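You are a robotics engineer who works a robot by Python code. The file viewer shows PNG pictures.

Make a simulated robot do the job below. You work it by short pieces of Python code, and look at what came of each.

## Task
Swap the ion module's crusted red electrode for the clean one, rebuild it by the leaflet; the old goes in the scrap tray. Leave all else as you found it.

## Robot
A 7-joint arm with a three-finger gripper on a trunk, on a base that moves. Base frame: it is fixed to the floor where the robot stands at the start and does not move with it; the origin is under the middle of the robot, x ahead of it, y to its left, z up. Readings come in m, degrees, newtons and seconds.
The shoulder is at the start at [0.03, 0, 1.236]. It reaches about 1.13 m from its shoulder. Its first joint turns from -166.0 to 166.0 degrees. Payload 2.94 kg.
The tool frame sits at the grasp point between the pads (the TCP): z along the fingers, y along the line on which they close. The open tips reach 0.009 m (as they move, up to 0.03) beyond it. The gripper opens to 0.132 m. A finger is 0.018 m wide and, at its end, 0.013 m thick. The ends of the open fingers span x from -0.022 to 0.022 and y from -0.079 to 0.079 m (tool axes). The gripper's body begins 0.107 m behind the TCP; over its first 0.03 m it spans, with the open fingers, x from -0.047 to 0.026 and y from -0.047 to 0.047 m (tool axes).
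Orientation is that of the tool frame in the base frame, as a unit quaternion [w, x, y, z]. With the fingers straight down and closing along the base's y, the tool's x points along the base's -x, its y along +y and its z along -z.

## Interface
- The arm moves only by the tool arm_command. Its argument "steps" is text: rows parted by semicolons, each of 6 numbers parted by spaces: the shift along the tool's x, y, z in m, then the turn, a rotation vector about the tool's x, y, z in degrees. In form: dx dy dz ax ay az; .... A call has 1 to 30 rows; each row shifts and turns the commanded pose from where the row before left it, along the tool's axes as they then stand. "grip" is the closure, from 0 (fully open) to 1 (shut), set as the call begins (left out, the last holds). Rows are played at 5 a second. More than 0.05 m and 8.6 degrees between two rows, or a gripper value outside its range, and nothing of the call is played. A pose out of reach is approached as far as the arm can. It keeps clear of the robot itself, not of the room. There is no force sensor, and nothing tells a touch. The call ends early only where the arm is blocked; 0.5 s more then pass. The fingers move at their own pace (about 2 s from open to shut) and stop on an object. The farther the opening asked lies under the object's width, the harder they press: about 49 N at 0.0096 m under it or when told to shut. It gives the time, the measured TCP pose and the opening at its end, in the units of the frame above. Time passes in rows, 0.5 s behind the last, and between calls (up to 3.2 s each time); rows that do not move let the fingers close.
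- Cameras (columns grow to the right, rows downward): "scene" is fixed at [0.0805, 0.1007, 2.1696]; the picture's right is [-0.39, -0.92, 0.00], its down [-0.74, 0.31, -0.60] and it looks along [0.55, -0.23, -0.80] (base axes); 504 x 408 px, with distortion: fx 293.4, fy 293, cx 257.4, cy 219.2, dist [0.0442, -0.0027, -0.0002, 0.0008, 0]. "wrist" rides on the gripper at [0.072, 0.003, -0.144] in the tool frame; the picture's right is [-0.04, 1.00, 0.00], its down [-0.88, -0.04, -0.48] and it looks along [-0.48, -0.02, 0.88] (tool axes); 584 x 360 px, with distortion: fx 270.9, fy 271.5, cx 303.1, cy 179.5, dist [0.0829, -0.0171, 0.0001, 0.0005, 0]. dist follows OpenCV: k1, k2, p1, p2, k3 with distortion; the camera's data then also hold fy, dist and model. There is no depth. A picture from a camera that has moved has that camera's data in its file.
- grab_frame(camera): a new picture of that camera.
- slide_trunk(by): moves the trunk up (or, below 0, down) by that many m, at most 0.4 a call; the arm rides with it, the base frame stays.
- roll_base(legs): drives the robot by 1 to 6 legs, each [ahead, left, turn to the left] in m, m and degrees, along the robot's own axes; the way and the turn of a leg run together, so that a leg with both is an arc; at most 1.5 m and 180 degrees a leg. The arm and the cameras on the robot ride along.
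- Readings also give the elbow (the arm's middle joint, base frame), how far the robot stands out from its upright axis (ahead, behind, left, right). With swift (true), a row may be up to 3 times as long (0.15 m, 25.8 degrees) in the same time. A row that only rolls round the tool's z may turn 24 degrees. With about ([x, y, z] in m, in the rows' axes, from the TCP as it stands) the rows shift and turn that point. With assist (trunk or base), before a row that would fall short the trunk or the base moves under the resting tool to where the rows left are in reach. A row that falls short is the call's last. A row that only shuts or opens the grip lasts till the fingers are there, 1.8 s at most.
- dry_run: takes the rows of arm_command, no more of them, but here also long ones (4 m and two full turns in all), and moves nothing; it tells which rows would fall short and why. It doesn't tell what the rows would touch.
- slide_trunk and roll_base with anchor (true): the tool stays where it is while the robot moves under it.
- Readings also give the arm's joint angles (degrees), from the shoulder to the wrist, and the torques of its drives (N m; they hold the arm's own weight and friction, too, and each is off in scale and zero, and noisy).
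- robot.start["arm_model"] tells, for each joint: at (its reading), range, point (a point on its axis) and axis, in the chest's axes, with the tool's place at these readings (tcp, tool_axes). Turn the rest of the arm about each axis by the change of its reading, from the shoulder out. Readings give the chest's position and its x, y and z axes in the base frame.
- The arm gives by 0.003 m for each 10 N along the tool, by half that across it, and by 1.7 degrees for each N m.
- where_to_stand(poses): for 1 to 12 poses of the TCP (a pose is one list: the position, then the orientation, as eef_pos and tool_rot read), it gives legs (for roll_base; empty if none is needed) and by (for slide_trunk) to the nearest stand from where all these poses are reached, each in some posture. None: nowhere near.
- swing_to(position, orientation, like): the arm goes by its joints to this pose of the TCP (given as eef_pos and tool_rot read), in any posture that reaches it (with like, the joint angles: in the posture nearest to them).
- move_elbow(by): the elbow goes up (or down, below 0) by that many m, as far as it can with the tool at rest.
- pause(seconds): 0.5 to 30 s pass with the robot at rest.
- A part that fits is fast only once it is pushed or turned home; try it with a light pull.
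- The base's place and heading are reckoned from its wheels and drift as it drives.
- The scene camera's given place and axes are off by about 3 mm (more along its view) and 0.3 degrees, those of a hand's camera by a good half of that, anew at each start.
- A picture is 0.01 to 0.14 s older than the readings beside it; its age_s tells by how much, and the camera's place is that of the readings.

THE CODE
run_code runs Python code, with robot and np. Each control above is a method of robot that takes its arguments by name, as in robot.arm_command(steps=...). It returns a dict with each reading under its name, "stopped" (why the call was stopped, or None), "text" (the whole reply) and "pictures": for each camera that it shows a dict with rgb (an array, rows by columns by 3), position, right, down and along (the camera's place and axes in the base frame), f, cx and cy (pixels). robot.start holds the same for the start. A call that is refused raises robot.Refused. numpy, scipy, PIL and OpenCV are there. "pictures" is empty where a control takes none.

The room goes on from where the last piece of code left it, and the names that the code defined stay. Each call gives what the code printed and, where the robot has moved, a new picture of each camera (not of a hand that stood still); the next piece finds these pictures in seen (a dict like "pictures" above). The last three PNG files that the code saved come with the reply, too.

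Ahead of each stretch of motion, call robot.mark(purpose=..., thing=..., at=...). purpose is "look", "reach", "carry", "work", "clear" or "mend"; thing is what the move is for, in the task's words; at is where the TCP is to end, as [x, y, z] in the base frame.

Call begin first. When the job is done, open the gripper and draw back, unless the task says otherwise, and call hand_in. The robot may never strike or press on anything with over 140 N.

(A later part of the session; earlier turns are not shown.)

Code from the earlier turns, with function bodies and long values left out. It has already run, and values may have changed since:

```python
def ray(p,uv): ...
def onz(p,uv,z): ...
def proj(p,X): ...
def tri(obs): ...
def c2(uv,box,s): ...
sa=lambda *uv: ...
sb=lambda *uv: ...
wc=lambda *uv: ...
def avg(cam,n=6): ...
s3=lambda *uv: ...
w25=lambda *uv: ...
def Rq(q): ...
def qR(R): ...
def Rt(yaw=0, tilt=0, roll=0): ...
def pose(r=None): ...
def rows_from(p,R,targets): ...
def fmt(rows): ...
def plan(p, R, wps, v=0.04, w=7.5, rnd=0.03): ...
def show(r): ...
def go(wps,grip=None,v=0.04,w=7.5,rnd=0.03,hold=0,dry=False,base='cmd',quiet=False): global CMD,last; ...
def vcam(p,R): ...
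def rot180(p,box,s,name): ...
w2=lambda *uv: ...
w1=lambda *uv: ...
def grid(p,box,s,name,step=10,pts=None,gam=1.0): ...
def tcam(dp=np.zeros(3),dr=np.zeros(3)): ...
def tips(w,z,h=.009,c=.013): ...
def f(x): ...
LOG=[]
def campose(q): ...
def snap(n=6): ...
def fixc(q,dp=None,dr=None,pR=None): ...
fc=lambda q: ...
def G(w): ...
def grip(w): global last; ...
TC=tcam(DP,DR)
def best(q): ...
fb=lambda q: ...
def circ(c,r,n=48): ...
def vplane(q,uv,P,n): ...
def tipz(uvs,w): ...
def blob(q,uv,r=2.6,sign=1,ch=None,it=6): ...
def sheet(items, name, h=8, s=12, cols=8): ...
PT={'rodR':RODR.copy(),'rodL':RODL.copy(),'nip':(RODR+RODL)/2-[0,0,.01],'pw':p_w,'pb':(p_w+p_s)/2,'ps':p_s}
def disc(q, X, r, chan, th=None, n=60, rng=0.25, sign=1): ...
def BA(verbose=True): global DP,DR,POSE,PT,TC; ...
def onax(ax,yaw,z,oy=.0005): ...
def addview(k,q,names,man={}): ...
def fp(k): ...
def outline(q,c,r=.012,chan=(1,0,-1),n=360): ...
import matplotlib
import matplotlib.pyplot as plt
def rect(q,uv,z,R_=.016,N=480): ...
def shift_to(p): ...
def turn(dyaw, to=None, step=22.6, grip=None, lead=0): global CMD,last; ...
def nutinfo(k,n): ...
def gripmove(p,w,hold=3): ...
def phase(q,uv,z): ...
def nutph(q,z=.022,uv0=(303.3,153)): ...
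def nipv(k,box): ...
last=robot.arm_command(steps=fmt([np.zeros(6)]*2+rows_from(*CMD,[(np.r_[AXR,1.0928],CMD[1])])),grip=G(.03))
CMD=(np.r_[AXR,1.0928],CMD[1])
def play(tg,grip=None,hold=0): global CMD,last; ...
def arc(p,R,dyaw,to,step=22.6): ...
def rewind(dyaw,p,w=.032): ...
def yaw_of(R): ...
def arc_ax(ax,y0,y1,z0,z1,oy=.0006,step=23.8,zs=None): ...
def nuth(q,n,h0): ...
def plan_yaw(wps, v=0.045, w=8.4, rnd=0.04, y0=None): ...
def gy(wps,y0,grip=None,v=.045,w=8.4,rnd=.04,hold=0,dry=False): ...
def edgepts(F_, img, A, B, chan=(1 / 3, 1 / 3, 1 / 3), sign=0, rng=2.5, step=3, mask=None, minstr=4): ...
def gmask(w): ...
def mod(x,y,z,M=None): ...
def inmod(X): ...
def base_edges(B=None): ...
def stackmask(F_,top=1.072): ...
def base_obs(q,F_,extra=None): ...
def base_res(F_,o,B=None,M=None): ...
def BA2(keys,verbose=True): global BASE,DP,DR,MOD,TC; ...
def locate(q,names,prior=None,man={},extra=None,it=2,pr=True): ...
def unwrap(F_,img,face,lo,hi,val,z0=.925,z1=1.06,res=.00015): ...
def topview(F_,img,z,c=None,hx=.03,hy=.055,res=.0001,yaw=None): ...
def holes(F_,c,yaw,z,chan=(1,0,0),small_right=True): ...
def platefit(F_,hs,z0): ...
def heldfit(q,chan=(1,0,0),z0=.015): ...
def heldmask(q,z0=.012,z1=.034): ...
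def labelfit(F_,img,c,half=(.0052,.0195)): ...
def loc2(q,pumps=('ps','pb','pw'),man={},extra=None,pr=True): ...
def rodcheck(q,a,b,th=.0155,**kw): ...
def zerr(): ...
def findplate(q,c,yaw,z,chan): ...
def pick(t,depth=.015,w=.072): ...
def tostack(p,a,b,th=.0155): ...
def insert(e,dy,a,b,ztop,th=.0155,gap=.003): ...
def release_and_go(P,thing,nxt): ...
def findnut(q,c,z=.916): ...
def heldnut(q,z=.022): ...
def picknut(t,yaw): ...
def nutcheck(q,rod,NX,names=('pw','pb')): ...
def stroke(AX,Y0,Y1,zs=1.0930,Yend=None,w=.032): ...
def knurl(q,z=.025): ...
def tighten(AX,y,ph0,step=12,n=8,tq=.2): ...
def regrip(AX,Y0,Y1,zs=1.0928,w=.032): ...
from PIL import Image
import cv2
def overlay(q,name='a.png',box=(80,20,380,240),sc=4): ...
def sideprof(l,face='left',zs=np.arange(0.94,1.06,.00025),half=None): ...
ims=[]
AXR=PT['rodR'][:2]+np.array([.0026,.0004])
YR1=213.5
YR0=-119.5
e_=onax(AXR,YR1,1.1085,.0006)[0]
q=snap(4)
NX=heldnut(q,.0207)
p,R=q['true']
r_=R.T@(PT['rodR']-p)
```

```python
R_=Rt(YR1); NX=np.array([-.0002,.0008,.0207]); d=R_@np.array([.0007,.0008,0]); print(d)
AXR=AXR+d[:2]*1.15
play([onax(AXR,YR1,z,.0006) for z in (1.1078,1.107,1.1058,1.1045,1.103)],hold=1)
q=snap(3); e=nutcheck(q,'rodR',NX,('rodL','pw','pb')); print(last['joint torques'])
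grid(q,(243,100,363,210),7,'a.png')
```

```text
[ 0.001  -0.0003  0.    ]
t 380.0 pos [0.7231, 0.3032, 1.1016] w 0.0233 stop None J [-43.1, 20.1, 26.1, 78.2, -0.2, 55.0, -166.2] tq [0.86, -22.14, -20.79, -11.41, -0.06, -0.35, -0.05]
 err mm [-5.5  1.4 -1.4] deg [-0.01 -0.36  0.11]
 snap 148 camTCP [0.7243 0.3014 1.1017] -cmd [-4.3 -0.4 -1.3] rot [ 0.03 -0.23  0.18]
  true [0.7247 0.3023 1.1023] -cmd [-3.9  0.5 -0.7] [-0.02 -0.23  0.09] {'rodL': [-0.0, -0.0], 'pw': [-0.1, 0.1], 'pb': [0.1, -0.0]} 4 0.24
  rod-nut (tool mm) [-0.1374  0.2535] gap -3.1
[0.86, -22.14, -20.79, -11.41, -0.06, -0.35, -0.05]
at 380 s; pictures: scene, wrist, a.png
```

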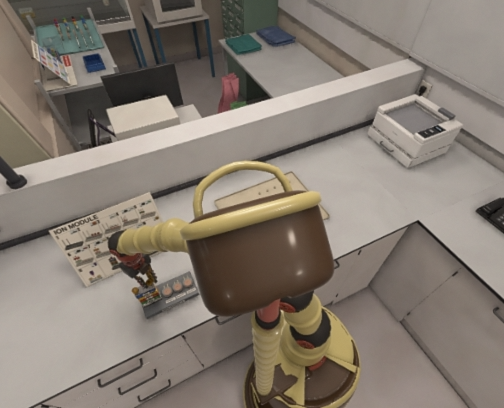

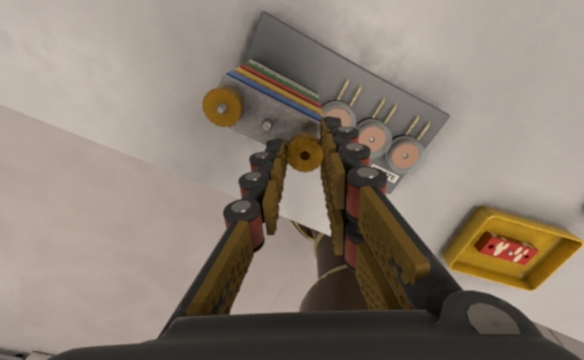

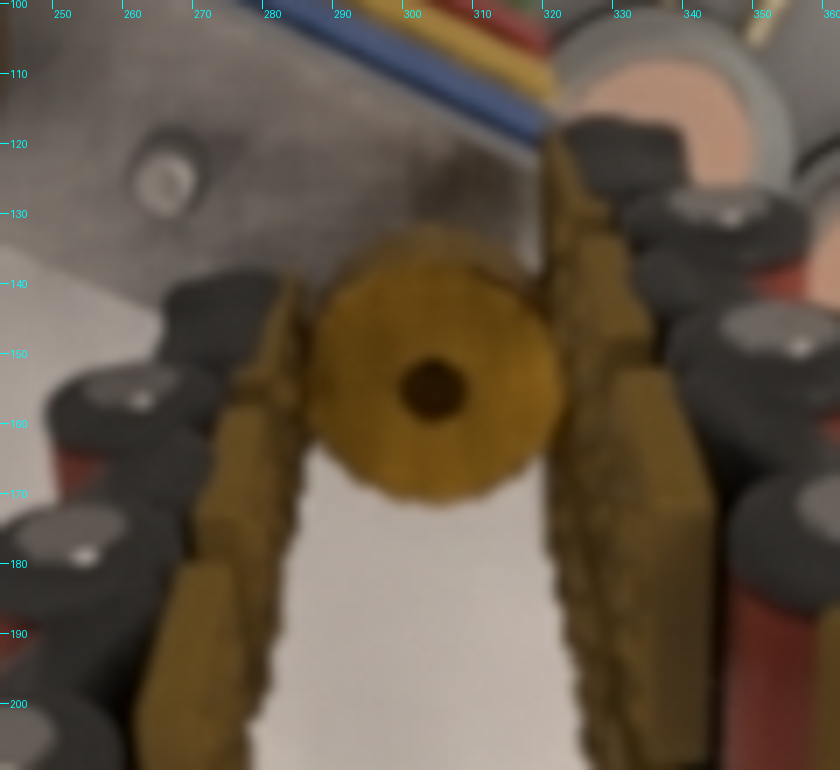

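```python
d=R_@np.array([e[0],e[1],0]); AXR=AXR+d[:2]*.7
play([onax(AXR,YR1,z,.0006) for z in (1.101,1.099,1.097,1.0952,1.0938,1.0928,1.092)],hold=1)
q=snap(3); e=nutcheck(q,'rodR',NX,('rodL','pw','pb')); print(last['joint torques']); nutph(q,.021,(304.4,155))
grid(q,(243,100,363,210),7,'a.png')
```

```text
t 381.9 pos [0.7235, 0.3023, 1.0921] w 0.0233 stop None J [-43.1, 20.7, 26.5, 78.2, -0.2, 54.1, -166.3] tq [-1.4, -20.69, -20.39, -11.24, 0.3, -0.47, -0.01]
 err mm [-5.1  0.7  0.1] deg [-0.04 -0.25  0.22]
 snap 149 camTCP [0.724  0.2999 1.0918] -cmd [-4.6 -1.7 -0.2] rot [-0.07 -0.21  0.15]
  true [0.7243 0.3019 1.0921] -cmd [-4.3  0.3  0.1] [-0.11 -0.21  0.15] {'rodL': [-0.1, 0.0], 'pw': [-0.1, -0.0], 'pb': [0.0, -0.0]} 5 0.72
  rod-nut (tool mm) [0.479  0.1301] gap -13.3
[-1.4, -20.69, -20.39, -11.24, 0.3, -0.47, -0.01]
  nut [304.4303 154.4634] r 12.1 tool [ 0.2132  0.8205 21.    ] rodtop-nut px [ 0.27   -0.0083] phase (np.float64(19.4), np.float64(6.7))
at 382 s; pictures: scene, wrist, a.png
```

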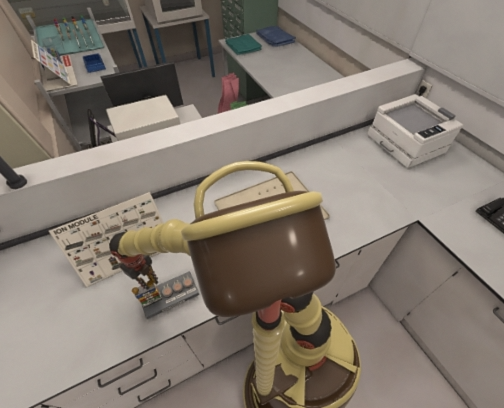

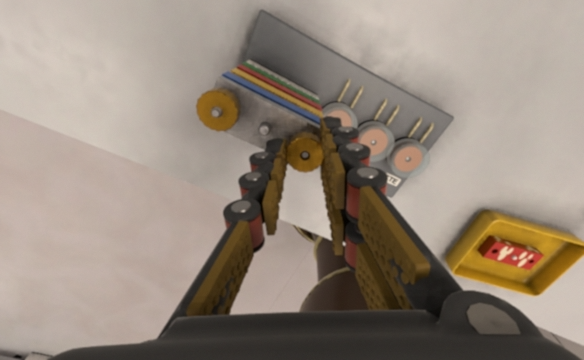

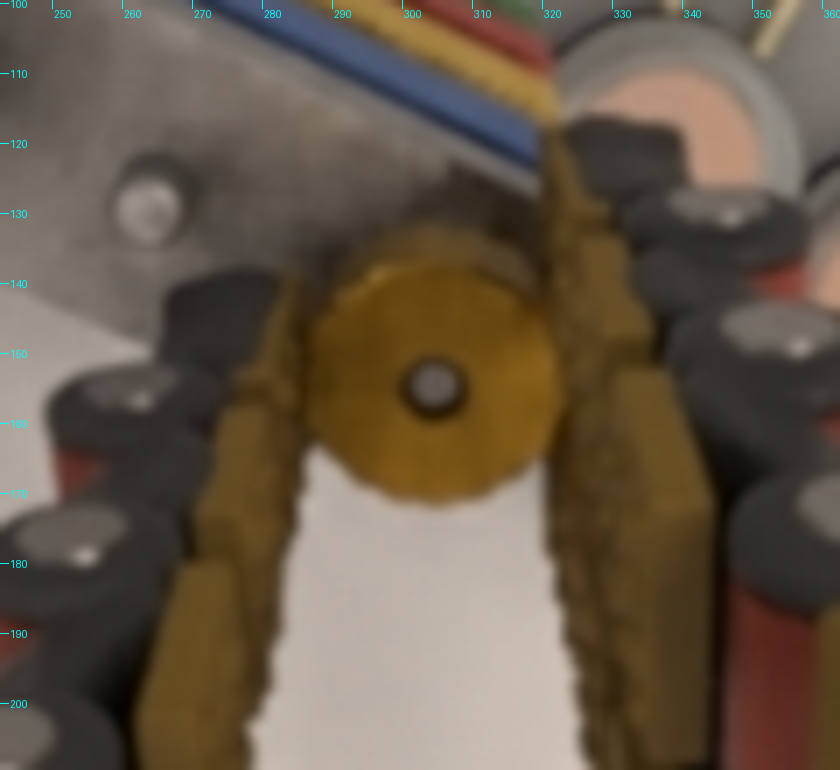

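```python
robot.mark(purpose="work",thing="right brass nut",at=[0.7251,0.3012,1.0928])
AXR=AXR+np.array([.0003,-.0002])
play(arc_ax(AXR,YR1,64,1.0914,1.0908))
q=snap(3); nutph(q,.021,(304.4,155)); locate(q,[])
play([onax(AXR,64,z,.0006) for z in (1.0912,1.092,1.0935,1.0945)]+arc_ax(AXR,64,YR1,1.0945,1.0943),grip=G(.032))
q=snap(3); locate(q,['rodL','pw','pb']); nutph(q,.0225,(304,154));p,R=q['true'];print('rod in tool',R.T@(PT['rodR']-p)*1e3)
grid(q,(243,100,363,210),7,'a.png')
```

```text
t 383.7 pos [0.7262, 0.301, 1.0919] w 0.0233 stop None J [-43.0, 20.9, 26.5, 77.9, -0.2, 54.3, -17.2] tq [-0.45, -19.92, -19.05, -10.51, 0.55, 0.07, 0.0]
 err mm [-3.6  0.4  1.1] deg [ 0.02 -0.26  0.42]
 snap 150 camTCP [0.7263 0.2984 1.0907] -cmd [-3.5 -2.3 -0.1] rot [-0.06 -0.18  0.54]
  nut [304.3123 155.0513] r 12.01 tool [-0.1973  0.7258 21.    ] rodtop-nut px [ 0.2644 -0.2035] phase (np.float64(0.4), np.float64(6.8))
  true [0.7261 0.3    1.0908] -cmd [-3.7 -0.6 -0. ] [-0.02 -0.14  0.47] {} 67 0.41
t 386.8 pos [0.7245, 0.3026, 1.0942] w 0.032 stop None J [-43.1, 20.8, 26.4, 77.9, -0.1, 54.6, -166.8] tq [0.05, -21.22, -20.82, -11.24, -0.05, 0.29, -0.04]
 err mm [-4.4  1.2 -0.1] deg [-0.11 -0.03  0.69]
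 snap 151 camTCP [0.7251 0.3027 1.0928] -cmd [-3.8  1.3 -1.5] rot [-0.08 -0.05  0.75]
  true [0.7251 0.3027 1.0944] -cmd [-3.8  1.3  0.1] [-0.07 -0.04  0.6 ] {'rodL': [-0.0, 0.0], 'pw': [-0.1, 0.1], 'pb': [0.1, -0.1]} 5 0.57
  nut [305.5087 154.8763] r 11.81 tool [-0.7546  1.4944 22.5   ] rodtop-nut px [ 0.0593 -0.1692] phase (np.float64(9.3), np.float64(7.1))
rod in tool [-0.7753  1.2209 23.6394]
at 387 s; pictures: scene, wrist, a.png
```

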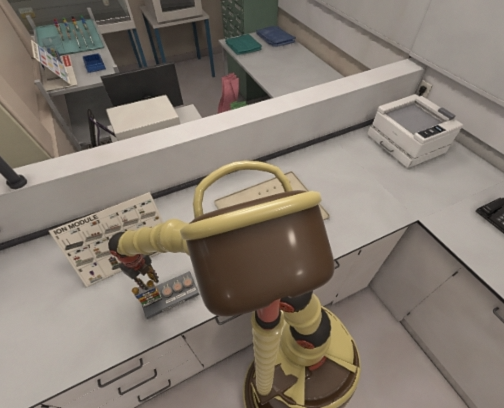

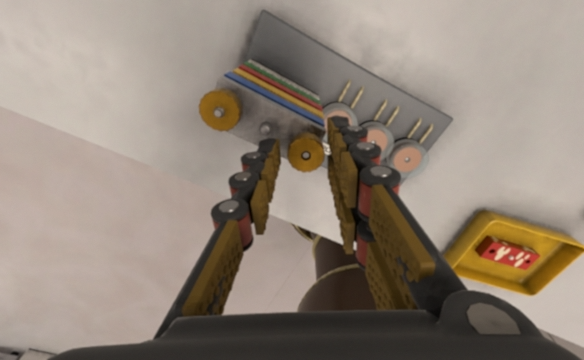

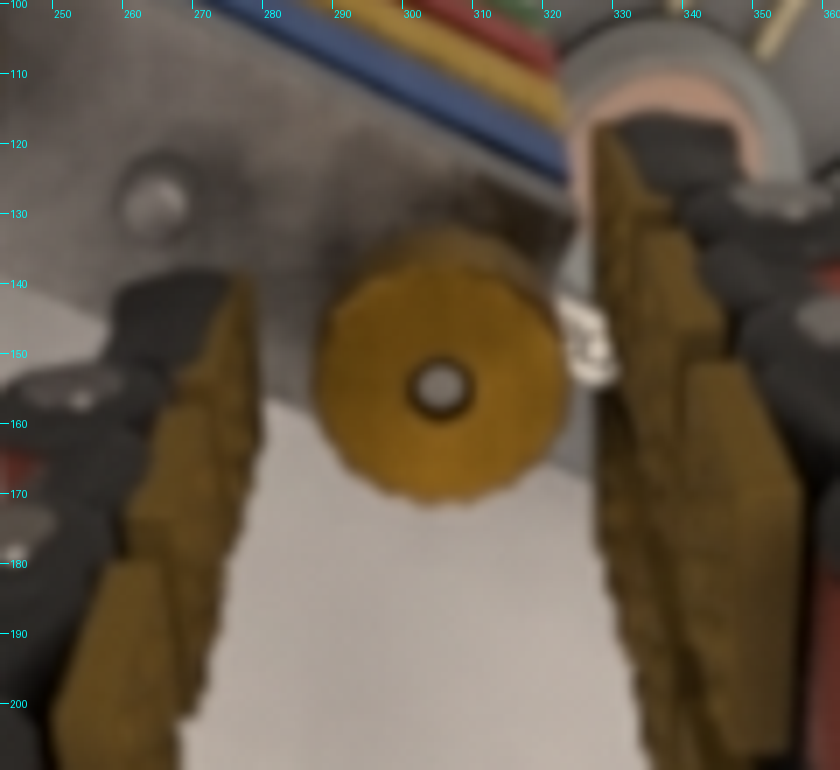

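```python
AXR=AXR+np.array([-.0002,-.0005])
play([onax(AXR,YR1,1.0940,.0006)],grip=G(0)); grip(0)
play(arc_ax(AXR,YR1,YR0,1.0935,1.0925))
q=snap(3); nutph(q,.023,(304,154)); locate(q,[])
grid(q,(243,100,363,210),7,'a.png')
```

```text
t 388.2 pos [0.7225, 0.3017, 1.0932] w 0.023 stop None J [-42.9, 20.7, 26.5, 78.1, 0.0, 54.3, -166.6] tq [0.73, -20.73, -20.13, -11.06, -0.14, -0.08, -0.07]
 err mm [-6.2  0.8 -0.8] deg [ 0.14 -0.08  0.22]
t 388.7 pos [0.7225, 0.3018, 1.0932] w 0.023 stop None J [-42.9, 20.7, 26.5, 78.1, 0.0, 54.3, -166.6] tq [1.16, -21.02, -19.89, -10.77, -0.15, -0.23, -0.08]
t 391.9 pos [0.7238, 0.3019, 1.0916] w 0.023 stop None J [-43.1, 20.5, 26.7, 78.2, -0.3, 54.1, 166.8] tq [0.12, -19.47, -17.57, -9.49, -0.05, 0.48, 0.03]
 err mm [-4.7  1.2 -0.9] deg [-0.08 -0.31  0.17]
 snap 152 camTCP [0.7245 0.3007 1.0919] -cmd [-4.  -0.  -0.6] rot [-0.05 -0.31  0.33]
  nut [304.1139 154.5142] r 12.06 tool [-0.6701  0.5798 23.    ] rodtop-nut px [0.1067 0.5963] phase (np.float64(7.5), np.float64(8.1))
  true [0.7248 0.301  1.0918] -cmd [-3.7  0.3 -0.7] [-0.05 -0.23  0.2 ] {} 46 0.06
at 392 s; pictures: scene, wrist, a.png
```

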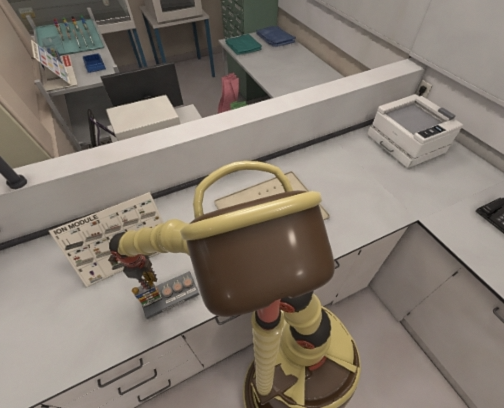

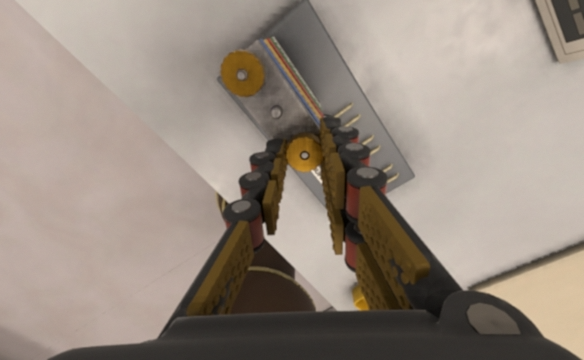

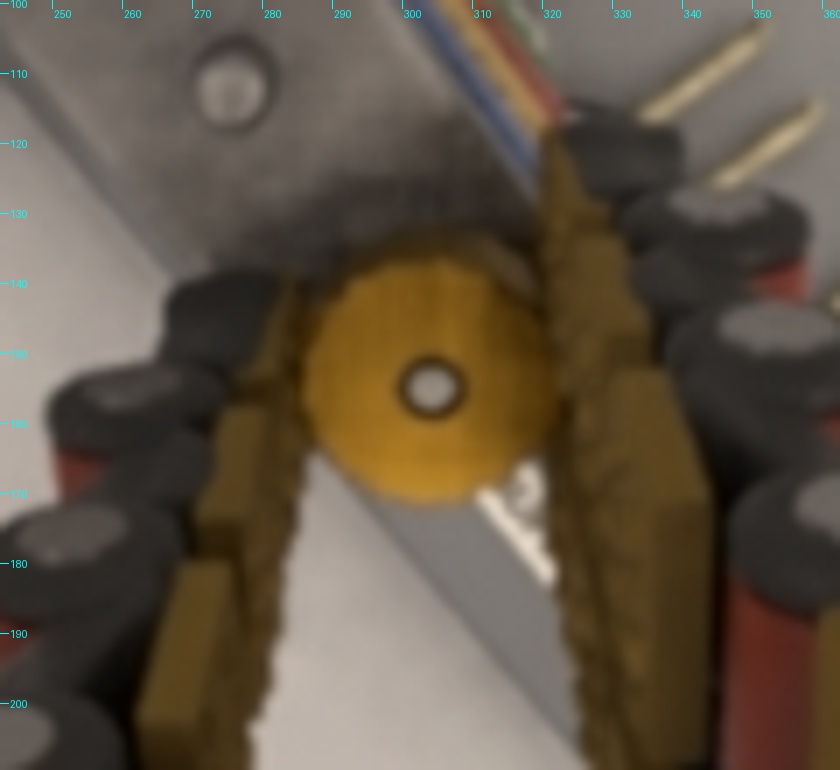

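```python
for k in range(3):
    stroke(AXR,YR0,YR1,zs=1.0943)
    q=snap(3); nutph(q,.024+k*.001,(304,154)); locate(q,[])
    if last['stopped'] or abs(last['joint torques'][6])>.2 or abs(last['joint torques'][0])>5 or q['true'][0][2]<1.0912: print('halt');break
grid(q,(243,100,363,210),7,'a.png')
```

```text
t 395.8 pos [0.7233, 0.302, 1.0917] w 0.032 stop None J [-43.0, 20.6, 26.5, 78.2, 0.1, 54.3, -166.7] tq [1.05, -21.56, -20.59, -11.67, -0.13, 0.22, 0.0]
 err mm [-5.4  1.1 -2.6] deg [0.   0.   0.33]
t 396.9 pos [0.7248, 0.3021, 1.0926] w 0.0232 stop None J [-42.9, 20.8, 26.5, 78.0, 0.1, 54.5, -166.7] tq [-0.64, -22.02, -20.48, -10.83, 0.37, 0.18, -0.04]
t 400.2 pos [0.7246, 0.3022, 1.0931] w 0.0232 stop None J [-42.9, 20.4, 26.7, 78.3, 0.1, 53.7, 166.7] tq [0.92, -20.63, -18.33, -9.12, -0.09, 0.98, -0.01]
 err mm [-3.9  1.5 -0.3] deg [ 0.49 -0.38  0.01]
 snap 153 camTCP [0.7267 0.3025 1.0927] -cmd [-1.8  1.8 -0.7] rot [ 0.32 -0.31 -0.06]
  nut [303.9514 156.1462] r 12.2 tool [-2.2663  0.4039 24.    ] rodtop-nut px [-0.048   1.0854] phase (np.float64(15.7), np.float64(4.4))
  true [0.7256 0.3033 1.0922] -cmd [-3.   2.6 -1.2] [ 0.39 -0.26 -0.01] {} 47 0.09
t 404.4 pos [0.725, 0.3013, 1.0919] w 0.0316 stop None J [-42.9, 20.8, 26.5, 78.0, 0.0, 54.4, -166.8] tq [0.66, -21.79, -20.44, -10.76, 0.04, 0.07, -0.02]
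 err mm [-3.7  0.4 -2.4] deg [-0.03  0.11  0.33]
t 406.0 pos [0.7235, 0.3022, 1.0912] w 0.0234 stop None J [-42.9, 20.5, 26.7, 78.4, 0.3, 53.9, -166.7] tq [1.41, -21.17, -20.7, -11.17, -0.24, 0.1, -0.07]
t 409.3 pos [0.7249, 0.3016, 1.0927] w 0.0234 stop None J [-43.0, 20.6, 26.7, 78.2, 0.0, 53.9, 166.5] tq [0.18, -20.08, -18.84, -9.94, 0.01, 0.23, 0.06]
 err mm [-3.6  0.9 -0.7] deg [ 0.27 -0.24  0.27]
 snap 154 camTCP [0.7255 0.3012 1.092 ] -cmd [-3.1  0.5 -1.4] rot [ 0.22 -0.24  0.38]
  nut [304.0585 154.9834] r 12.14 tool [-1.8636  0.4949 25.    ] rodtop-nut px [0.0026 1.2539] phase (np.float64(13.7), np.float64(5.5))
  true [0.7257 0.2987 1.0916] -cmd [-2.8 -2.  -1.8] [ 0.18 -0.18  0.29] {} 51 0.12
t 413.8 pos [0.7244, 0.3008, 1.091] w 0.0316 stop None J [-43.0, 20.7, 26.6, 78.3, -0.1, 53.9, -166.7] tq [0.72, -21.62, -20.42, -10.77, 0.04, 0.1, 0.01]
 err mm [-4.3 -0.1 -3.3] deg [-0.08 -0.14  0.58]
t 415.0 pos [0.7246, 0.3006, 1.0912] w 0.023 stop None J [-43.1, 20.7, 26.6, 78.2, -0.2, 54.0, -166.5] tq [-1.93, -21.81, -20.51, -10.77, 0.67, 0.31, -0.04]
t 418.4 pos [0.7254, 0.3031, 1.0911] w 0.0237 stop None J [-43.0, 20.6, 26.7, 78.3, 0.0, 53.6, 165.9] tq [-0.3, -19.9, -18.24, -9.5, 0.7, 0.9, 0.47]
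 err mm [-3.1  2.4 -2.3] deg [ 0.49 -0.38  0.84]
 snap 155 camTCP [0.7259 0.3023 1.0904] -cmd [-2.6  1.6 -3. ] rot [ 0.37 -0.24  0.88]
  nut [303.445  156.2396] r 12.27 tool [-3.19    0.0247 26.    ] rodtop-nut px [0.2202 1.8883] phase (np.float64(12.3), np.float64(6.9))
  true [0.7261 0.3032 1.0902] -cmd [-2.4  2.5 -3.1] [ 0.41 -0.24  0.9 ] {} 52 0.29
halt
at 418 s; pictures: scene, wrist, a.png
```

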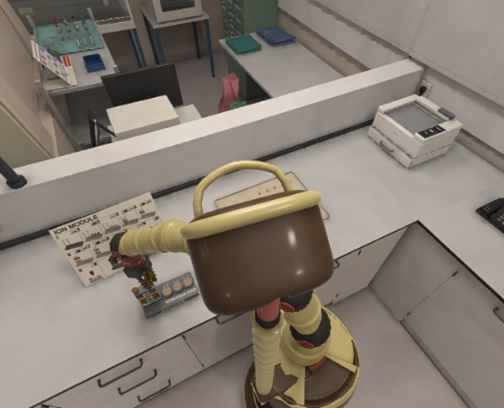

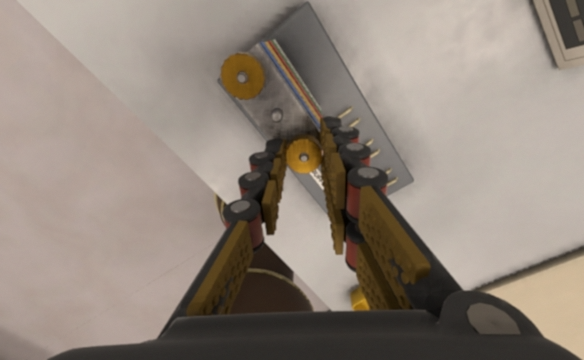

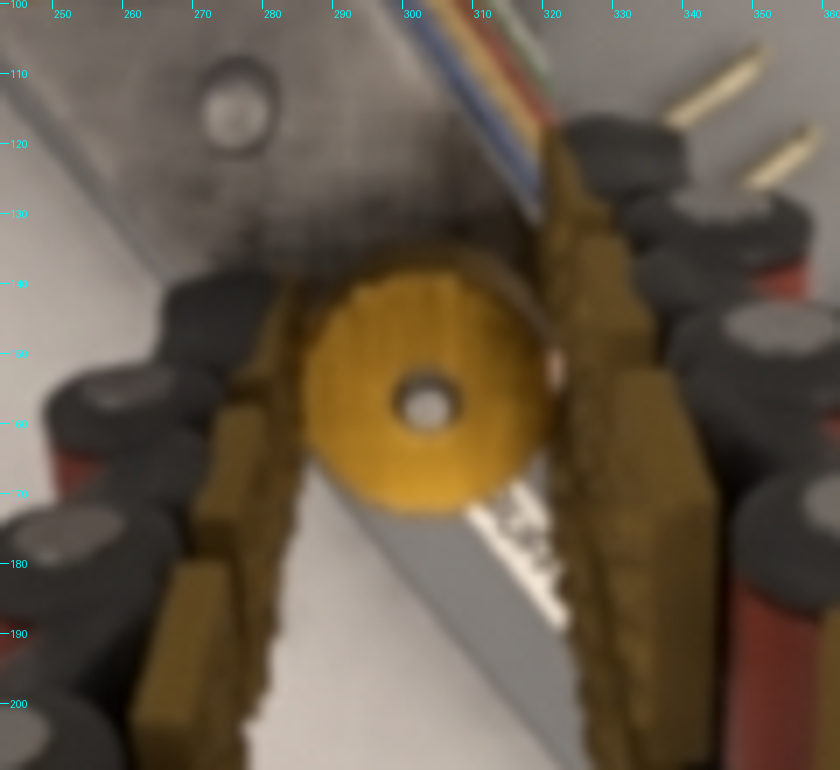

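```python
q=snap(6);locate(q,[])
ims=[]
for l in (LOG[9],LOG[152],q):
    locate(l,[])
    F_=l['F']
    uv,r_,X=disc(F_,PT['rodL']+[0,0,-.003],.012,[1,0,-1],rng=.2)
    rt=blob(l,proj(F_,PT['rodL'])[0],r=3.2,ch=[0,.3,.7])
    print('left nut',uv,r_,'rod-nut',rt-uv,'per mm',proj(F_,PT['rodL'])[0]-proj(F_,PT['rodL']-[0,0,.001])[0])
    nutph(l,.024,(304,154.5))
    ims.append(np.array(Image.fromarray(np.clip(l['rgb'],0,255).astype('uint8')[30:190,210:340]).resize((130*4,160*4),Image.BICUBIC)))
Image.fromarray(np.hstack(ims)).save('a.png')
```

```text
snap 156 camTCP [0.7259 0.3023 1.0904] -cmd [-2.6  1.6 -3. ] rot [ 0.37 -0.24  0.88]
  true [0.7261 0.3032 1.0902] -cmd [-2.4  2.5 -3.1] [ 0.41 -0.24  0.9 ] {} 53 0.28
  true [0.7244 0.302  1.0903] -cmd [-1.  -0.3 -0. ] [-0.04 -0.03  0.06] {} 49 0.13
left nut [243.1893  72.6318] 0.012060542004045388 rod-nut [-1.5014  0.1691] per mm [-0.3475  0.2549]
  nut [304.1499 153.3126] r 12.03 tool [-0.2409  0.6245 24.    ] rodtop-nut px [0.1589 2.0425] phase (np.float64(7.5), np.float64(8.1))
  true [0.7248 0.301  1.0918] -cmd [-3.7  0.3 -0.7] [-0.05 -0.23  0.2 ] {} 46 0.06
left nut [242.1301  74.1602] 0.011992897010794746 rod-nut [-1.5253  1.2547] per mm [-0.3583  0.2495]
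  nut [304.1293 154.5105] r 12.14 tool [-1.0963  0.5736 24.    ] rodtop-nut px [0.0914 0.6   ] phase (np.float64(7.5), np.float64(8.0))
  true [0.7261 0.3032 1.0902] -cmd [-2.4  2.5 -3.1] [ 0.41 -0.24  0.9 ] {} 53 0.28
left nut [242.3191  76.8604] 0.011969227768692853 rod-nut [-1.0777  1.2175] per mm [-0.3579  0.262 ]
  nut [303.3251 156.2935] r 12.1 tool [-2.3537 -0.0177 24.    ] rodtop-nut px [0.3277 1.8422] phase (np.float64(12.6), np.float64(6.8))
at 418 s; pictures: a.png
```

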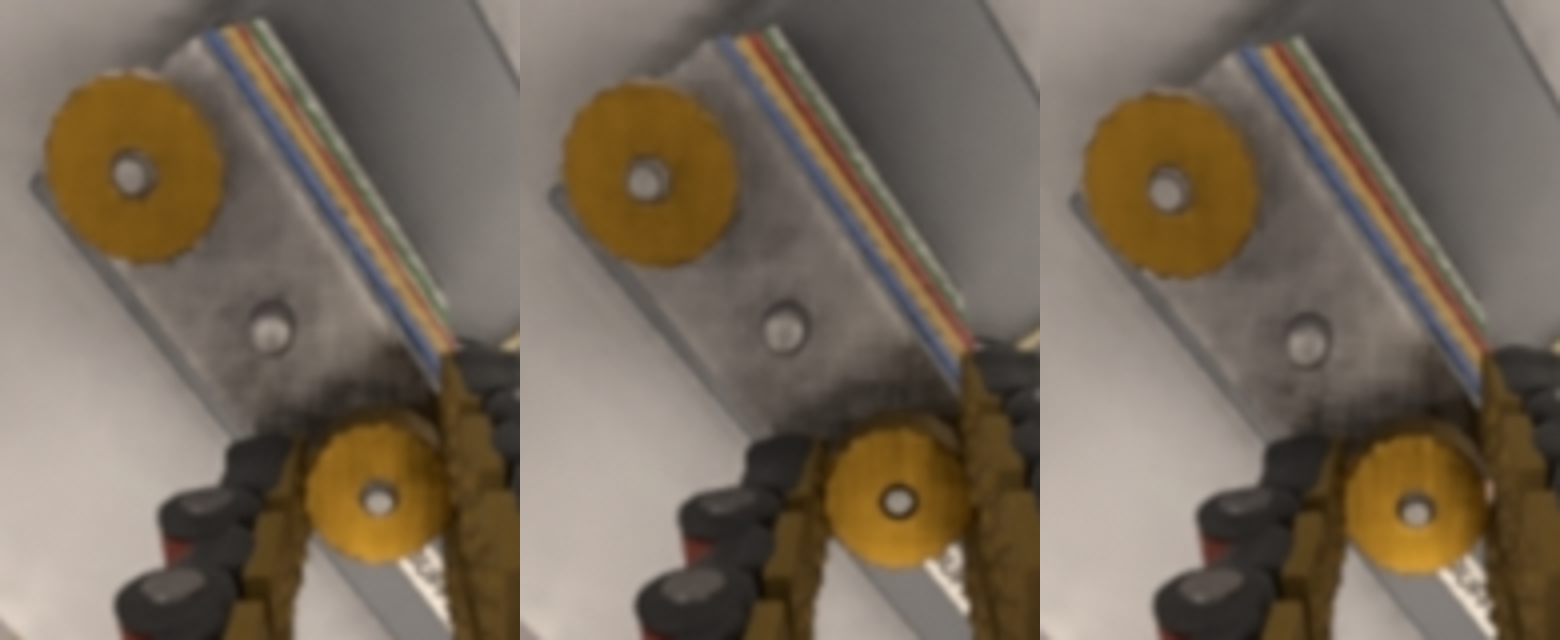

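```python
play([onax(AXR,YR0,1.0938,.0006)]*3+arc_ax(AXR,YR0,-88,1.0938,1.094),grip=G(.032)); grip(0)
q=snap(3);nutph(q,.024,(304,154.5))
def knurl(q,z=.024):
    o=dict(TC);o['rgb']=q['rgb'];o.pop('pose',None)
    uv,r_,X=disc(o,onz(TC,(304,154.5),z),.012,[1,0,-1],rng=.25);return phase(q,uv,z)[0]
ph0=knurl(q)
yR=-88
for i in range(3):
    yR,q=tighten(AXR,yR,ph0,step=8,n=1)
    if last['joint torques'][6]>.45: break
nutph(q,.024,(304,154.5)); locate(q,[]); overlay(q,box=(150,0,450,220))
```

```text
t 420.2 pos [0.7243, 0.303, 1.0901] w 0.0324 stop None J [-43.0, 20.6, 26.7, 78.4, 0.1, 53.8, 134.7] tq [0.1, -21.2, -20.81, -11.28, 0.07, 0.15, 0.02]
 err mm [-4.1  2.6 -3.9] deg [ 0.08 -0.08  0.51]
t 421.4 pos [0.7246, 0.3028, 1.0902] w 0.0231 stop None J [-43.0, 20.7, 26.7, 78.2, 0.0, 54.0, 134.9] tq [-0.93, -21.28, -21.35, -11.58, 0.43, -0.06, -0.02]
 snap 157 camTCP [0.7241 0.3012 1.0903] -cmd [-4.3  0.8 -3.7] rot [-0.03 -0.1   0.41]
  nut [304.3805 154.7805] r 12.14 tool [-1.2973  0.7319 24.    ] rodtop-nut px [0.0714 1.7742] phase (np.float64(4.4), np.float64(6.8))
t 422.0 pos [0.7245, 0.3032, 1.0901] w 0.0231 stop None J [-43.1, 20.7, 26.7, 78.3, -0.1, 54.1, 142.8] tq [-0.41, -21.94, -20.0, -10.47, 0.5, 0.46, 0.19]
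 err mm [-3.9  2.7 -3.9] deg [-0.09 -0.08  0.57]
 snap 158 camTCP [0.7237 0.3001 1.0902] -cmd [-4.7 -0.3 -3.8] rot [-0.18  0.    0.62]
   yaw -96 tq7 0.19 slip -7.5
t 422.5 pos [0.7247, 0.3034, 1.0901] w 0.0231 stop None J [-43.0, 20.5, 26.8, 78.4, 0.0, 53.7, 150.5] tq [1.21, -21.51, -20.45, -10.66, -0.27, 0.52, 0.14]
 err mm [-3.7  2.9 -3.9] deg [ 0.23 -0.11  0.68]
 snap 159 camTCP [0.7236 0.3014 1.0893] -cmd [-4.8  0.9 -4.6] rot [ 0.21 -0.09  0.69]
   yaw -104 tq7 0.14 slip 5.2
t 423.0 pos [0.725, 0.3025, 1.091] w 0.0231 stop None J [-43.0, 20.5, 26.8, 78.4, 0.0, 53.6, 158.6] tq [0.13, -21.7, -19.53, -9.78, 0.24, 1.01, 0.15]
 err mm [-3.5  1.9 -2.9] deg [ 0.19 -0.29  0.56]
 snap 160 camTCP [0.726  0.3019 1.09  ] -cmd [-2.5  1.3 -3.9] rot [ 0.18 -0.4   0.76]
   yaw -112 tq7 0.15 slip -2.2
  nut [304.1081 155.9176] r 12.22 tool [-2.1063  0.5154 24.    ] rodtop-nut px [-0.1125  1.6925] phase (np.float64(2.2), np.float64(6.6))
  true [0.7251 0.3025 1.0891] -cmd [-3.3  1.8 -4.8] [ 0.2  -0.26  0.82] {} 56 0.21
at 423 s; pictures: scene, wrist, a.png
```

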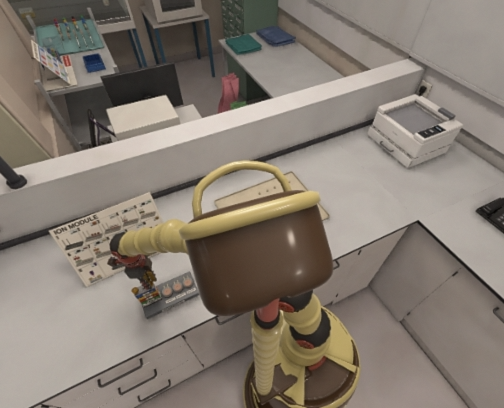

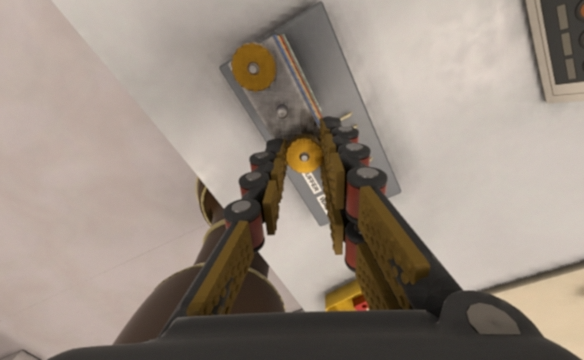

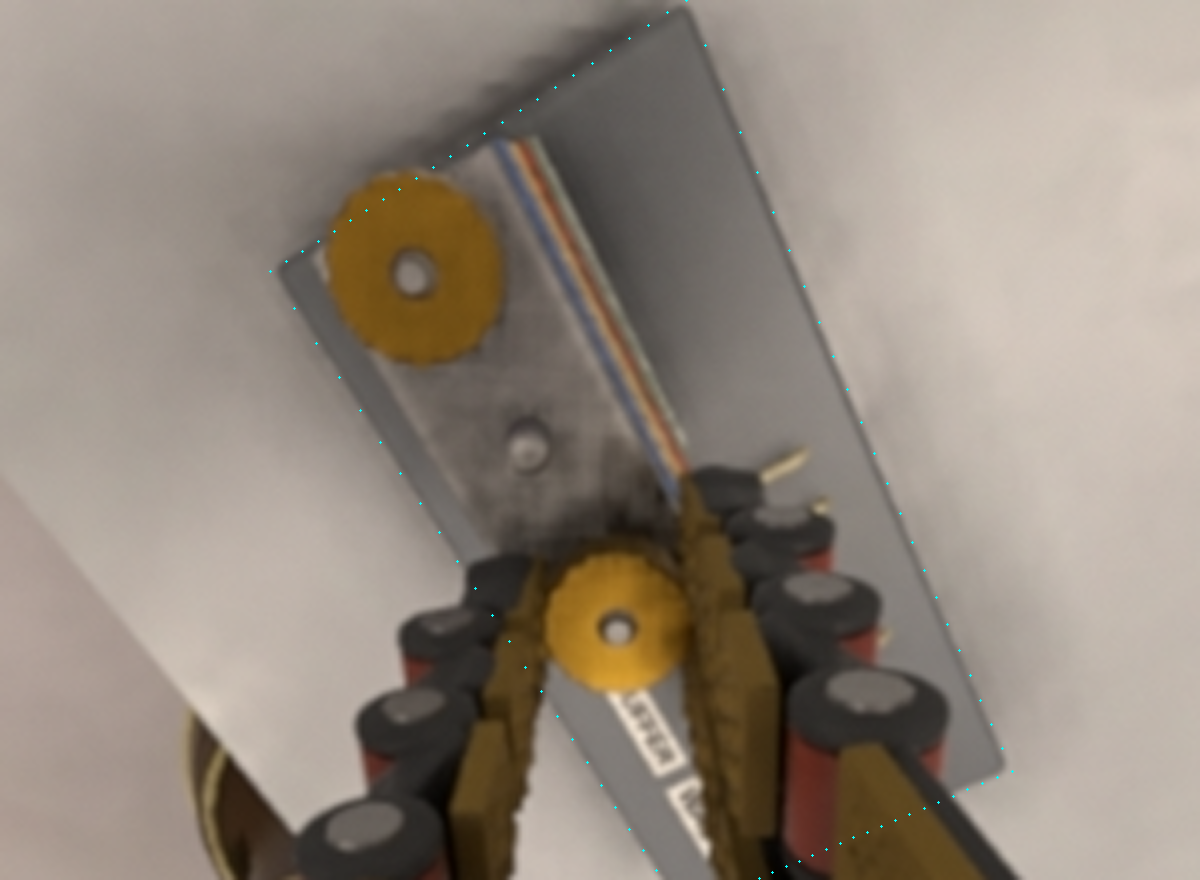

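```python
for i in list(range(0,10))+[30,31,32,41,42,43]:
    l=LOG[i]
    print(i,None if l.get('cmd') is None else (l['cmd'][0].round(4),round(yaw_of(l['cmd'][1]),1)),l['w'],l['tq'][6])
for i in (152,153,154,155,157): print(i,LOG[i]['tq'])
```

```text
0 (array([0.7203, 0.33  , 1.1396]), np.float64(4.9)) 0.0427 -0.04
1 (array([0.7217, 0.331 , 1.105 ]), np.float64(4.9)) 0.0427 -0.11
2 (array([0.7217, 0.331 , 1.105 ]), np.float64(4.9)) 0.0221 -0.04
3 (array([0.7217, 0.331 , 1.14  ]), np.float64(4.9)) 0.0221 -0.03
4 (array([ 1.0306, -0.172 ,  0.998 ]), np.float64(4.9)) 0.0221 -0.09
5 (array([ 1.0281, -0.17  ,  0.9535]), np.float64(4.9)) 0.0221 -0.1
6 (array([ 1.0281, -0.17  ,  0.9535]), np.float64(4.9)) 0.0397 -0.07
7 (array([0.7246, 0.301 , 1.128 ]), np.float64(-118.0)) 0.0397 0.0
8 (array([0.7254, 0.3023, 1.0903]), np.float64(-118.0)) 0.0397 -0.04
9 (array([0.7254, 0.3023, 1.0903]), np.float64(-118.0)) 0.0234 -0.07
30 (array([ 0.85 , -0.185,  0.937]), np.float64(47.0)) 0.0381 -0.01
31 (array([0.7198, 0.3623, 1.112 ]), np.float64(-116.0)) 0.0381 -0.1
32 (array([0.7201, 0.3621, 1.0918]), np.float64(-116.0)) 0.023 -0.08
41 (array([0.721 , 0.3614, 1.1015]), np.float64(47.0)) 0.0231 -0.01
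42 (array([ 0.856 , -0.26  ,  0.9378]), np.float64(-20.0)) 0.0231 -0.03
43 (array([ 0.856 , -0.26  ,  0.9378]), np.float64(-20.0)) 0.0398 -0.02
152 [0.12, -19.47, -17.57, -9.49, -0.05, 0.48, 0.03]
153 [0.92, -20.63, -18.33, -9.12, -0.09, 0.98, -0.01]
154 [0.18, -20.08, -18.84, -9.94, 0.01, 0.23, 0.06]
155 [-0.3, -19.9, -18.24, -9.5, 0.7, 0.9, 0.47]
157 [-0.93, -21.28, -21.35, -11.58, 0.43, -0.06, -0.02]
at 423 s; pictures: none, as the robot has not moved
```

```python
robot.mark(purpose="clear",thing="right brass nut",at=[0.7251,0.3012,1.09])
grip(.04)
q=snap(10)
ims=[]
for l in (LOG[8],q):
    locate(l,[])
    F_=l['F']
    for n in ('rodL','rodR'):
        uv,r_,X=disc(F_,PT[n]+[0,0,-.003],.012,[1,0,-1],rng=.2)
        uh,rh,Xh=disc(F_,X,.003,[1,0,-1],sign=-1,rng=.4)
        rt=blob(l,proj(F_,PT[n])[0],r=3.2,ch=[0,.3,.7])
        pm=proj(F_,PT[n])[0]-proj(F_,PT[n]-[0,0,.001])[0]
        print(n,uv,round(r_*1e3,2),'rod-nut',rt-uv,'rod-hole',rt-uh,'per mm',pm,'h',np.dot(rt-uv,pm)/np.dot(pm,pm))
        c=np.round(uv).astype(int)
        ims.append(np.array(Image.fromarray(np.clip(l['rgb'],0,255).astype('uint8')[c[1]-30:c[1]+30,c[0]-30:c[0]+30]).resize((60*9,60*9),Image.BICUBIC)))
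Image.fromarray(np.vstack([np.hstack(ims[:2]),np.hstack(ims[2:])])).save('a.png')
```

```text
t 424.0 pos [0.7236, 0.3023, 1.0876] w 0.0399 stop None J [-43.0, 20.6, 26.8, 78.3, 0.0, 53.7, 159.2] tq [0.25, -21.69, -20.94, -11.3, -0.05, 0.16, -0.02]
 snap 161 camTCP [0.7256 0.3012 1.0896] -cmd [-2.9  0.5 -4.3] rot [ 0.14 -0.25  0.12]
  true [0.7245 0.3025 1.0904] -cmd [-0.9  0.2  0.1] [-0.01 -0.1   0.14] {} 52 0.1
rodL [243.6603  73.1592] 12.05 rod-nut [-1.4172  0.5602] rod-hole [-1.1215  0.2916] per mm [-0.3423  0.2572] h 3.4318735627298054
rodR [304.3554 153.9688] 11.94 rod-nut [0.2059 1.8117] rod-hole [0.1886 1.3955] per mm [0.01   0.6179] h 2.9364363774483415
  true [0.7249 0.3019 1.0896] -cmd [-3.6  1.3 -4.3] [ 0.14 -0.15  0.23] {} 50 0.12
rodL [252.0611  67.5298] 12.06 rod-nut [-0.7726  1.6429] rod-hole [-0.5585  1.3362] per mm [-0.3032  0.2176] h 4.248772966645958
rodR [304.1499 155.5873] 12.06 rod-nut [0.2497 1.5877] rod-hole [0.2935 1.1095] per mm [0.0048 0.6184] h 2.5703375394336616
at 424 s; pictures: scene, wrist, a.png
```

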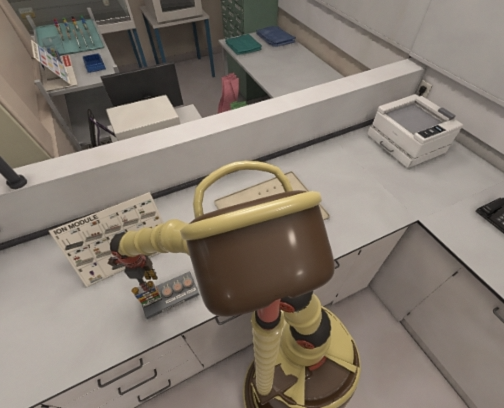

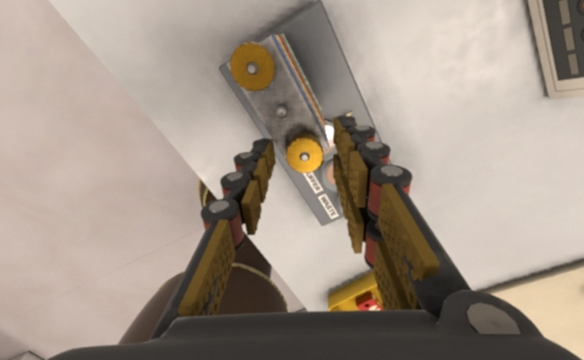

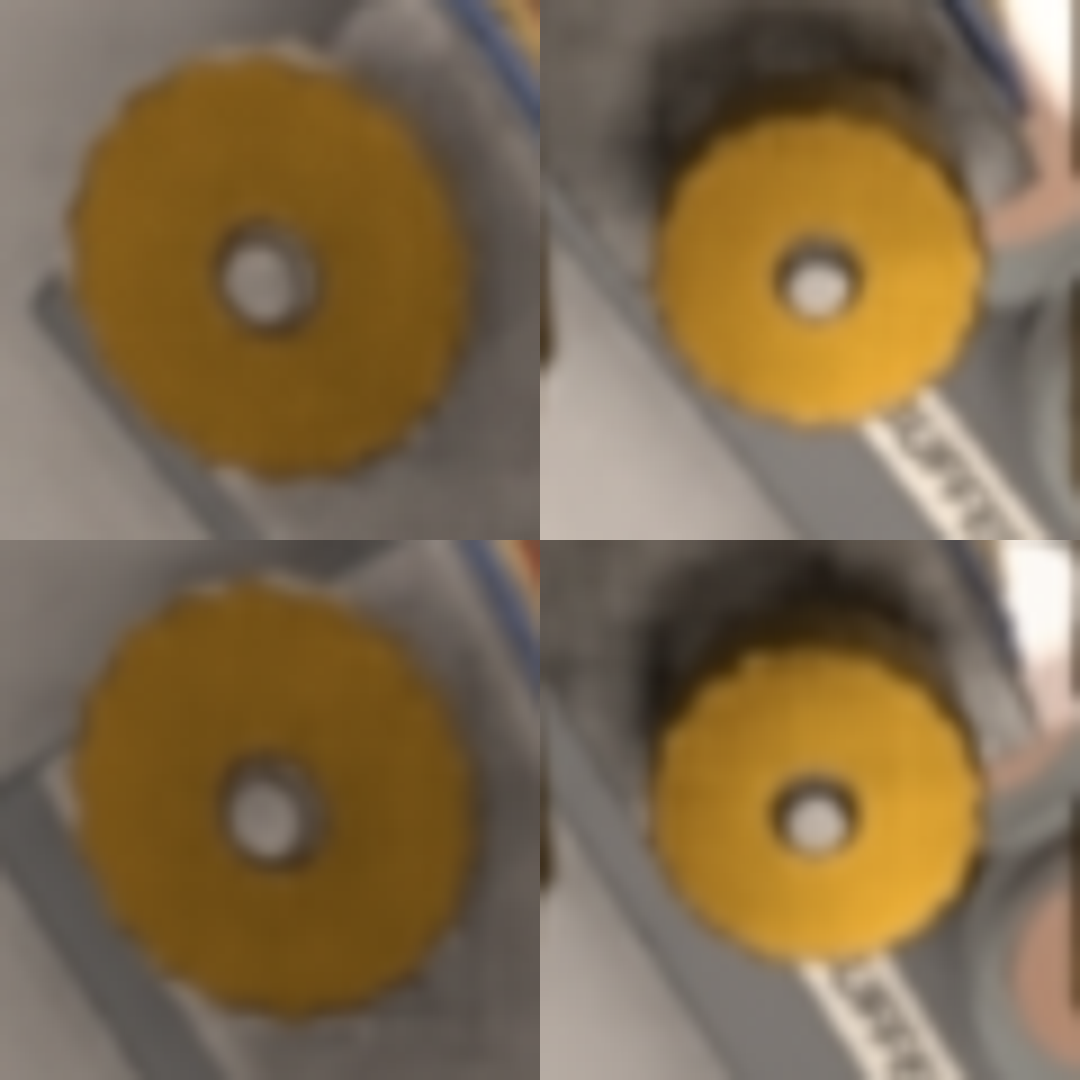

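```python
import matplotlib
matplotlib.use('Agg')
import matplotlib.pyplot as plt
from scipy.ndimage import map_coordinates
def prof(l,yface=.04,xs=np.linspace(-.008,.008,17),zs=np.arange(.93,1.062,.00025)):
    F_=l['F'];o=[]
    for x in xs:
        uv=proj(F_,[mod(x,yface,z) for z in zs])
        o.append([map_coordinates(l['rgb'][...,c].astype(float),[uv[:,1],uv[:,0]],order=3) for c in range(3)])
    return zs,np.mean(o,0)
fig,ax=plt.subplots(3,1,figsize=(15,11))
for i in (32,106,107,108,120,135):
    l=LOG[i];locate(l,[],pr=False)
    # pin the rod top
    rt=blob(l,proj(l['F'],PT['rodL'])[0],r=3.2,ch=[0,.3,.7]);print(i,rt-proj(l['F'],PT['rodL'])[0])
    zs,P=prof(l)
    for c in range(3): ax[c].plot(zs,P[c],label=str(i),lw=1)
for a in ax:a.grid();a.legend()
plt.tight_layout();plt.savefig('a.png',dpi=90)
```

```text
Traceback (most recent call last):
  File "code126", line 1, in <module>
    import matplotlib
ModuleNotFoundError: No module named 'matplotlib'
at 424 s; pictures: none, as the robot has not moved
```

```python
from scipy.ndimage import map_coordinates
def prof(l,yface=.04,xs=np.linspace(-.008,.008,17),zs=np.arange(.93,1.062,.00025),sh=(0,0)):
    F_=l['F'];o=[]
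    for x in xs:
        uv=proj(F_,[mod(x,yface,z) for z in zs])+sh
        o.append([map_coordinates(l['rgb'][...,c].astype(float),[uv[:,1],uv[:,0]],order=3) for c in range(3)])
    return zs,np.mean(o,0)
cols=[(0,0,0),(255,0,0),(255,140,0),(0,160,0),(0,0,255),(200,0,200),(0,190,190)]
def plot(curves,name='a.png'):
    im=np.full((1050,1500,3),255,np.uint8)
    z0,z1=curves[0][0][0],curves[0][0][-1]
    X=lambda z:((z-z0)/(z1-z0)*1480+10)
    for z in np.arange(np.ceil(z0*100)/100,z1,.01):
        cv2.line(im,(int(X(z)),0),(int(X(z)),1050),(220,220,220));cv2.putText(im,'%.2f'%z,(int(X(z)),12),0,.4,(0,0,0))
    for k,(zs,P,lab) in enumerate(curves):
        for c in range(3):
            pts=np.c_[X(zs),350*(c+1)-P[c]*1.8].astype(np.int32);cv2.polylines(im,[pts],False,cols[k],1,cv2.LINE_AA)
        cv2.putText(im,str(lab),(20+60*k,35),0,.6,cols[k],2)
    Image.fromarray(im).save(name)
cur=[]
for i in (32,106,107,108,120,135):
    l=LOG[i];locate(l,[],pr=False)
    rt=blob(l,proj(l['F'],PT['rodL'])[0],r=3.2,ch=[0,.3,.7]);sh=rt-proj(l['F'],PT['rodL'])[0];print(i,sh)
    cur.append((*prof(l),i))
plot(cur)
```

```text
32 [0.4109 0.1786]
106 [0.602  0.4917]
107 [0.8861 0.6338]
108 [0.0899 0.2445]
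120 [1.1003 1.1274]
135 [1.0765 1.0799]
at 424 s; pictures: a.png
```

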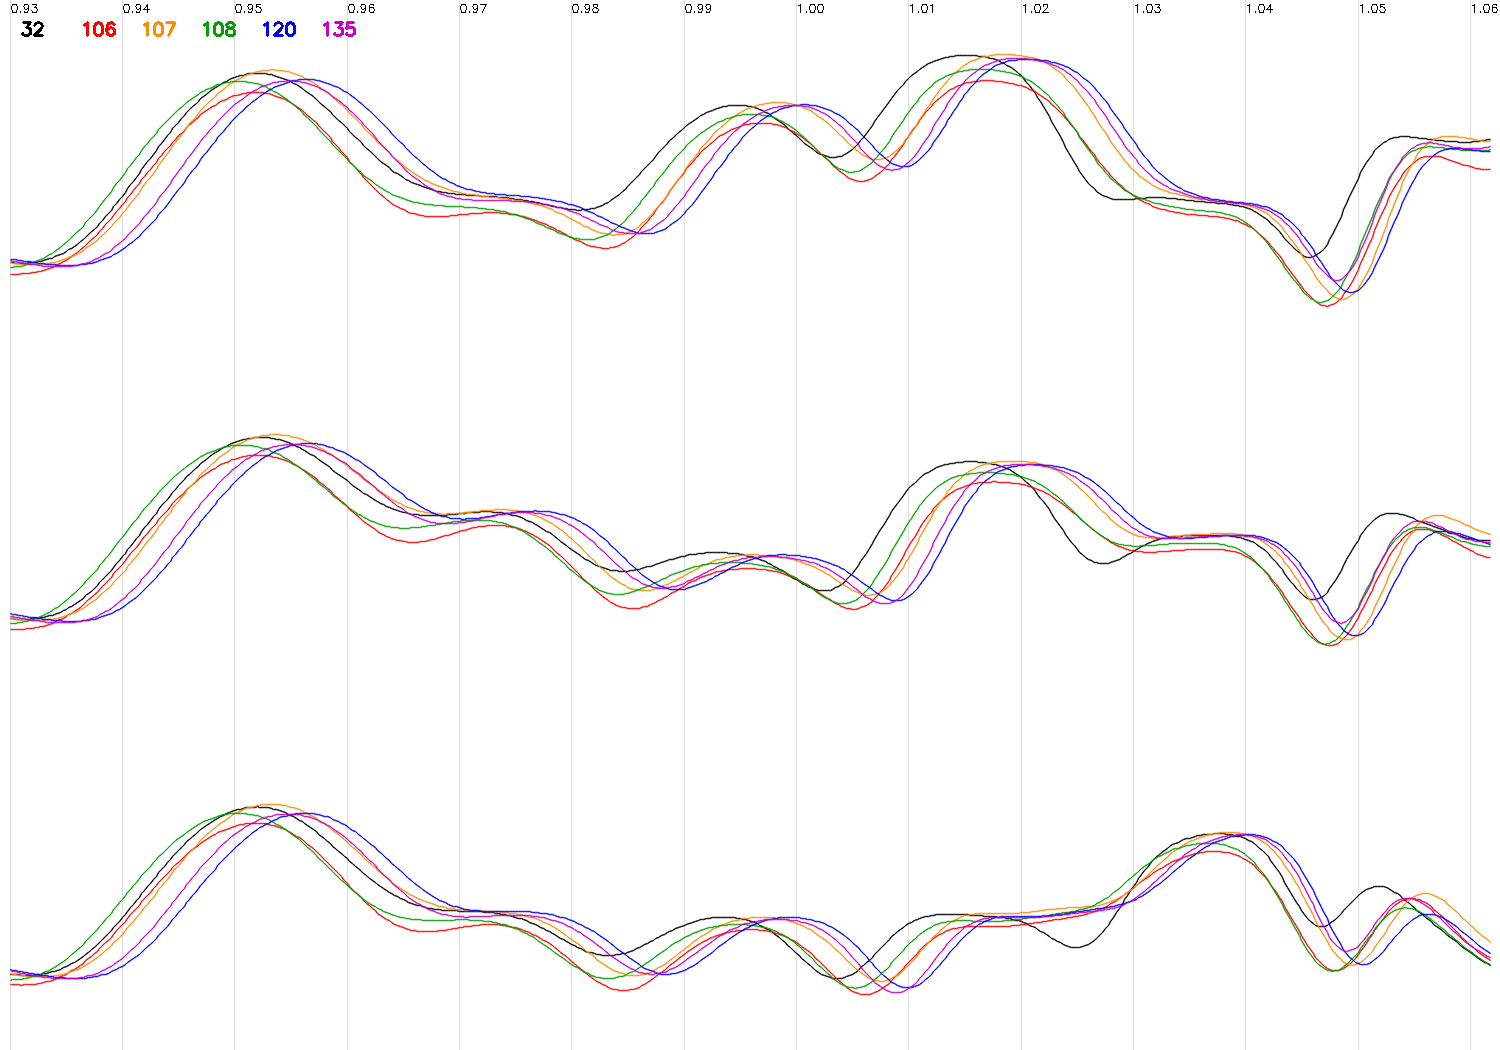

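```python
def edge(zs,y,z0,z1,sg):
    d=np.gradient(y)*sg;m=(zs>z0)&(zs<z1);i=np.argmax(np.where(m,d,-1e9));j=slice(max(i-8,0),i+9);w=np.clip(d[j]-d[i]*.5,0,None);return (zs[j]*w).sum()/w.sum()
for i in (32,106,107,108,120,135):
    l=LOG[i];rt=blob(l,proj(l['F'],PT['rodL'])[0],r=3.2,ch=[0,.3,.7]);sh=rt-proj(l['F'],PT['rodL'])[0]
    zs,P=prof(l,sh=sh)
    E=[edge(zs,P[0],.932,.95,1),edge(zs,P[0],.982,.996,1),edge(zs,P[1],1.002,1.016,1),edge(zs,P[0],1.018,1.032,-1),edge(zs,P[2],1.038,1.05,-1),edge(zs,P[0],1.045,1.056,1)]
    print(i,np.round(np.array(E)*1e3,2),'gap',round((E[-1]-E[-2])*1e3,2))
```

```text
32 [ 939.26  985.26 1005.76 1022.03 1042.64 1048.02] gap 5.38
106 [ 936.75  985.24 1006.76 1023.26 1042.16 1049.27] gap 7.12
107 [ 936.75  985.   1007.24 1023.53 1042.9  1049.99] gap 7.09
108 [ 938.49  986.04 1007.78 1024.49 1043.19 1050.07] gap 6.87
120 [ 936.26  985.53 1007.29 1023.99 1042.45 1048.87] gap 6.42
135 [ 935.5   984.5  1006.53 1023.03 1041.66 1047.41] gap 5.75
at 424 s; pictures: none, as the robot has not moved
```

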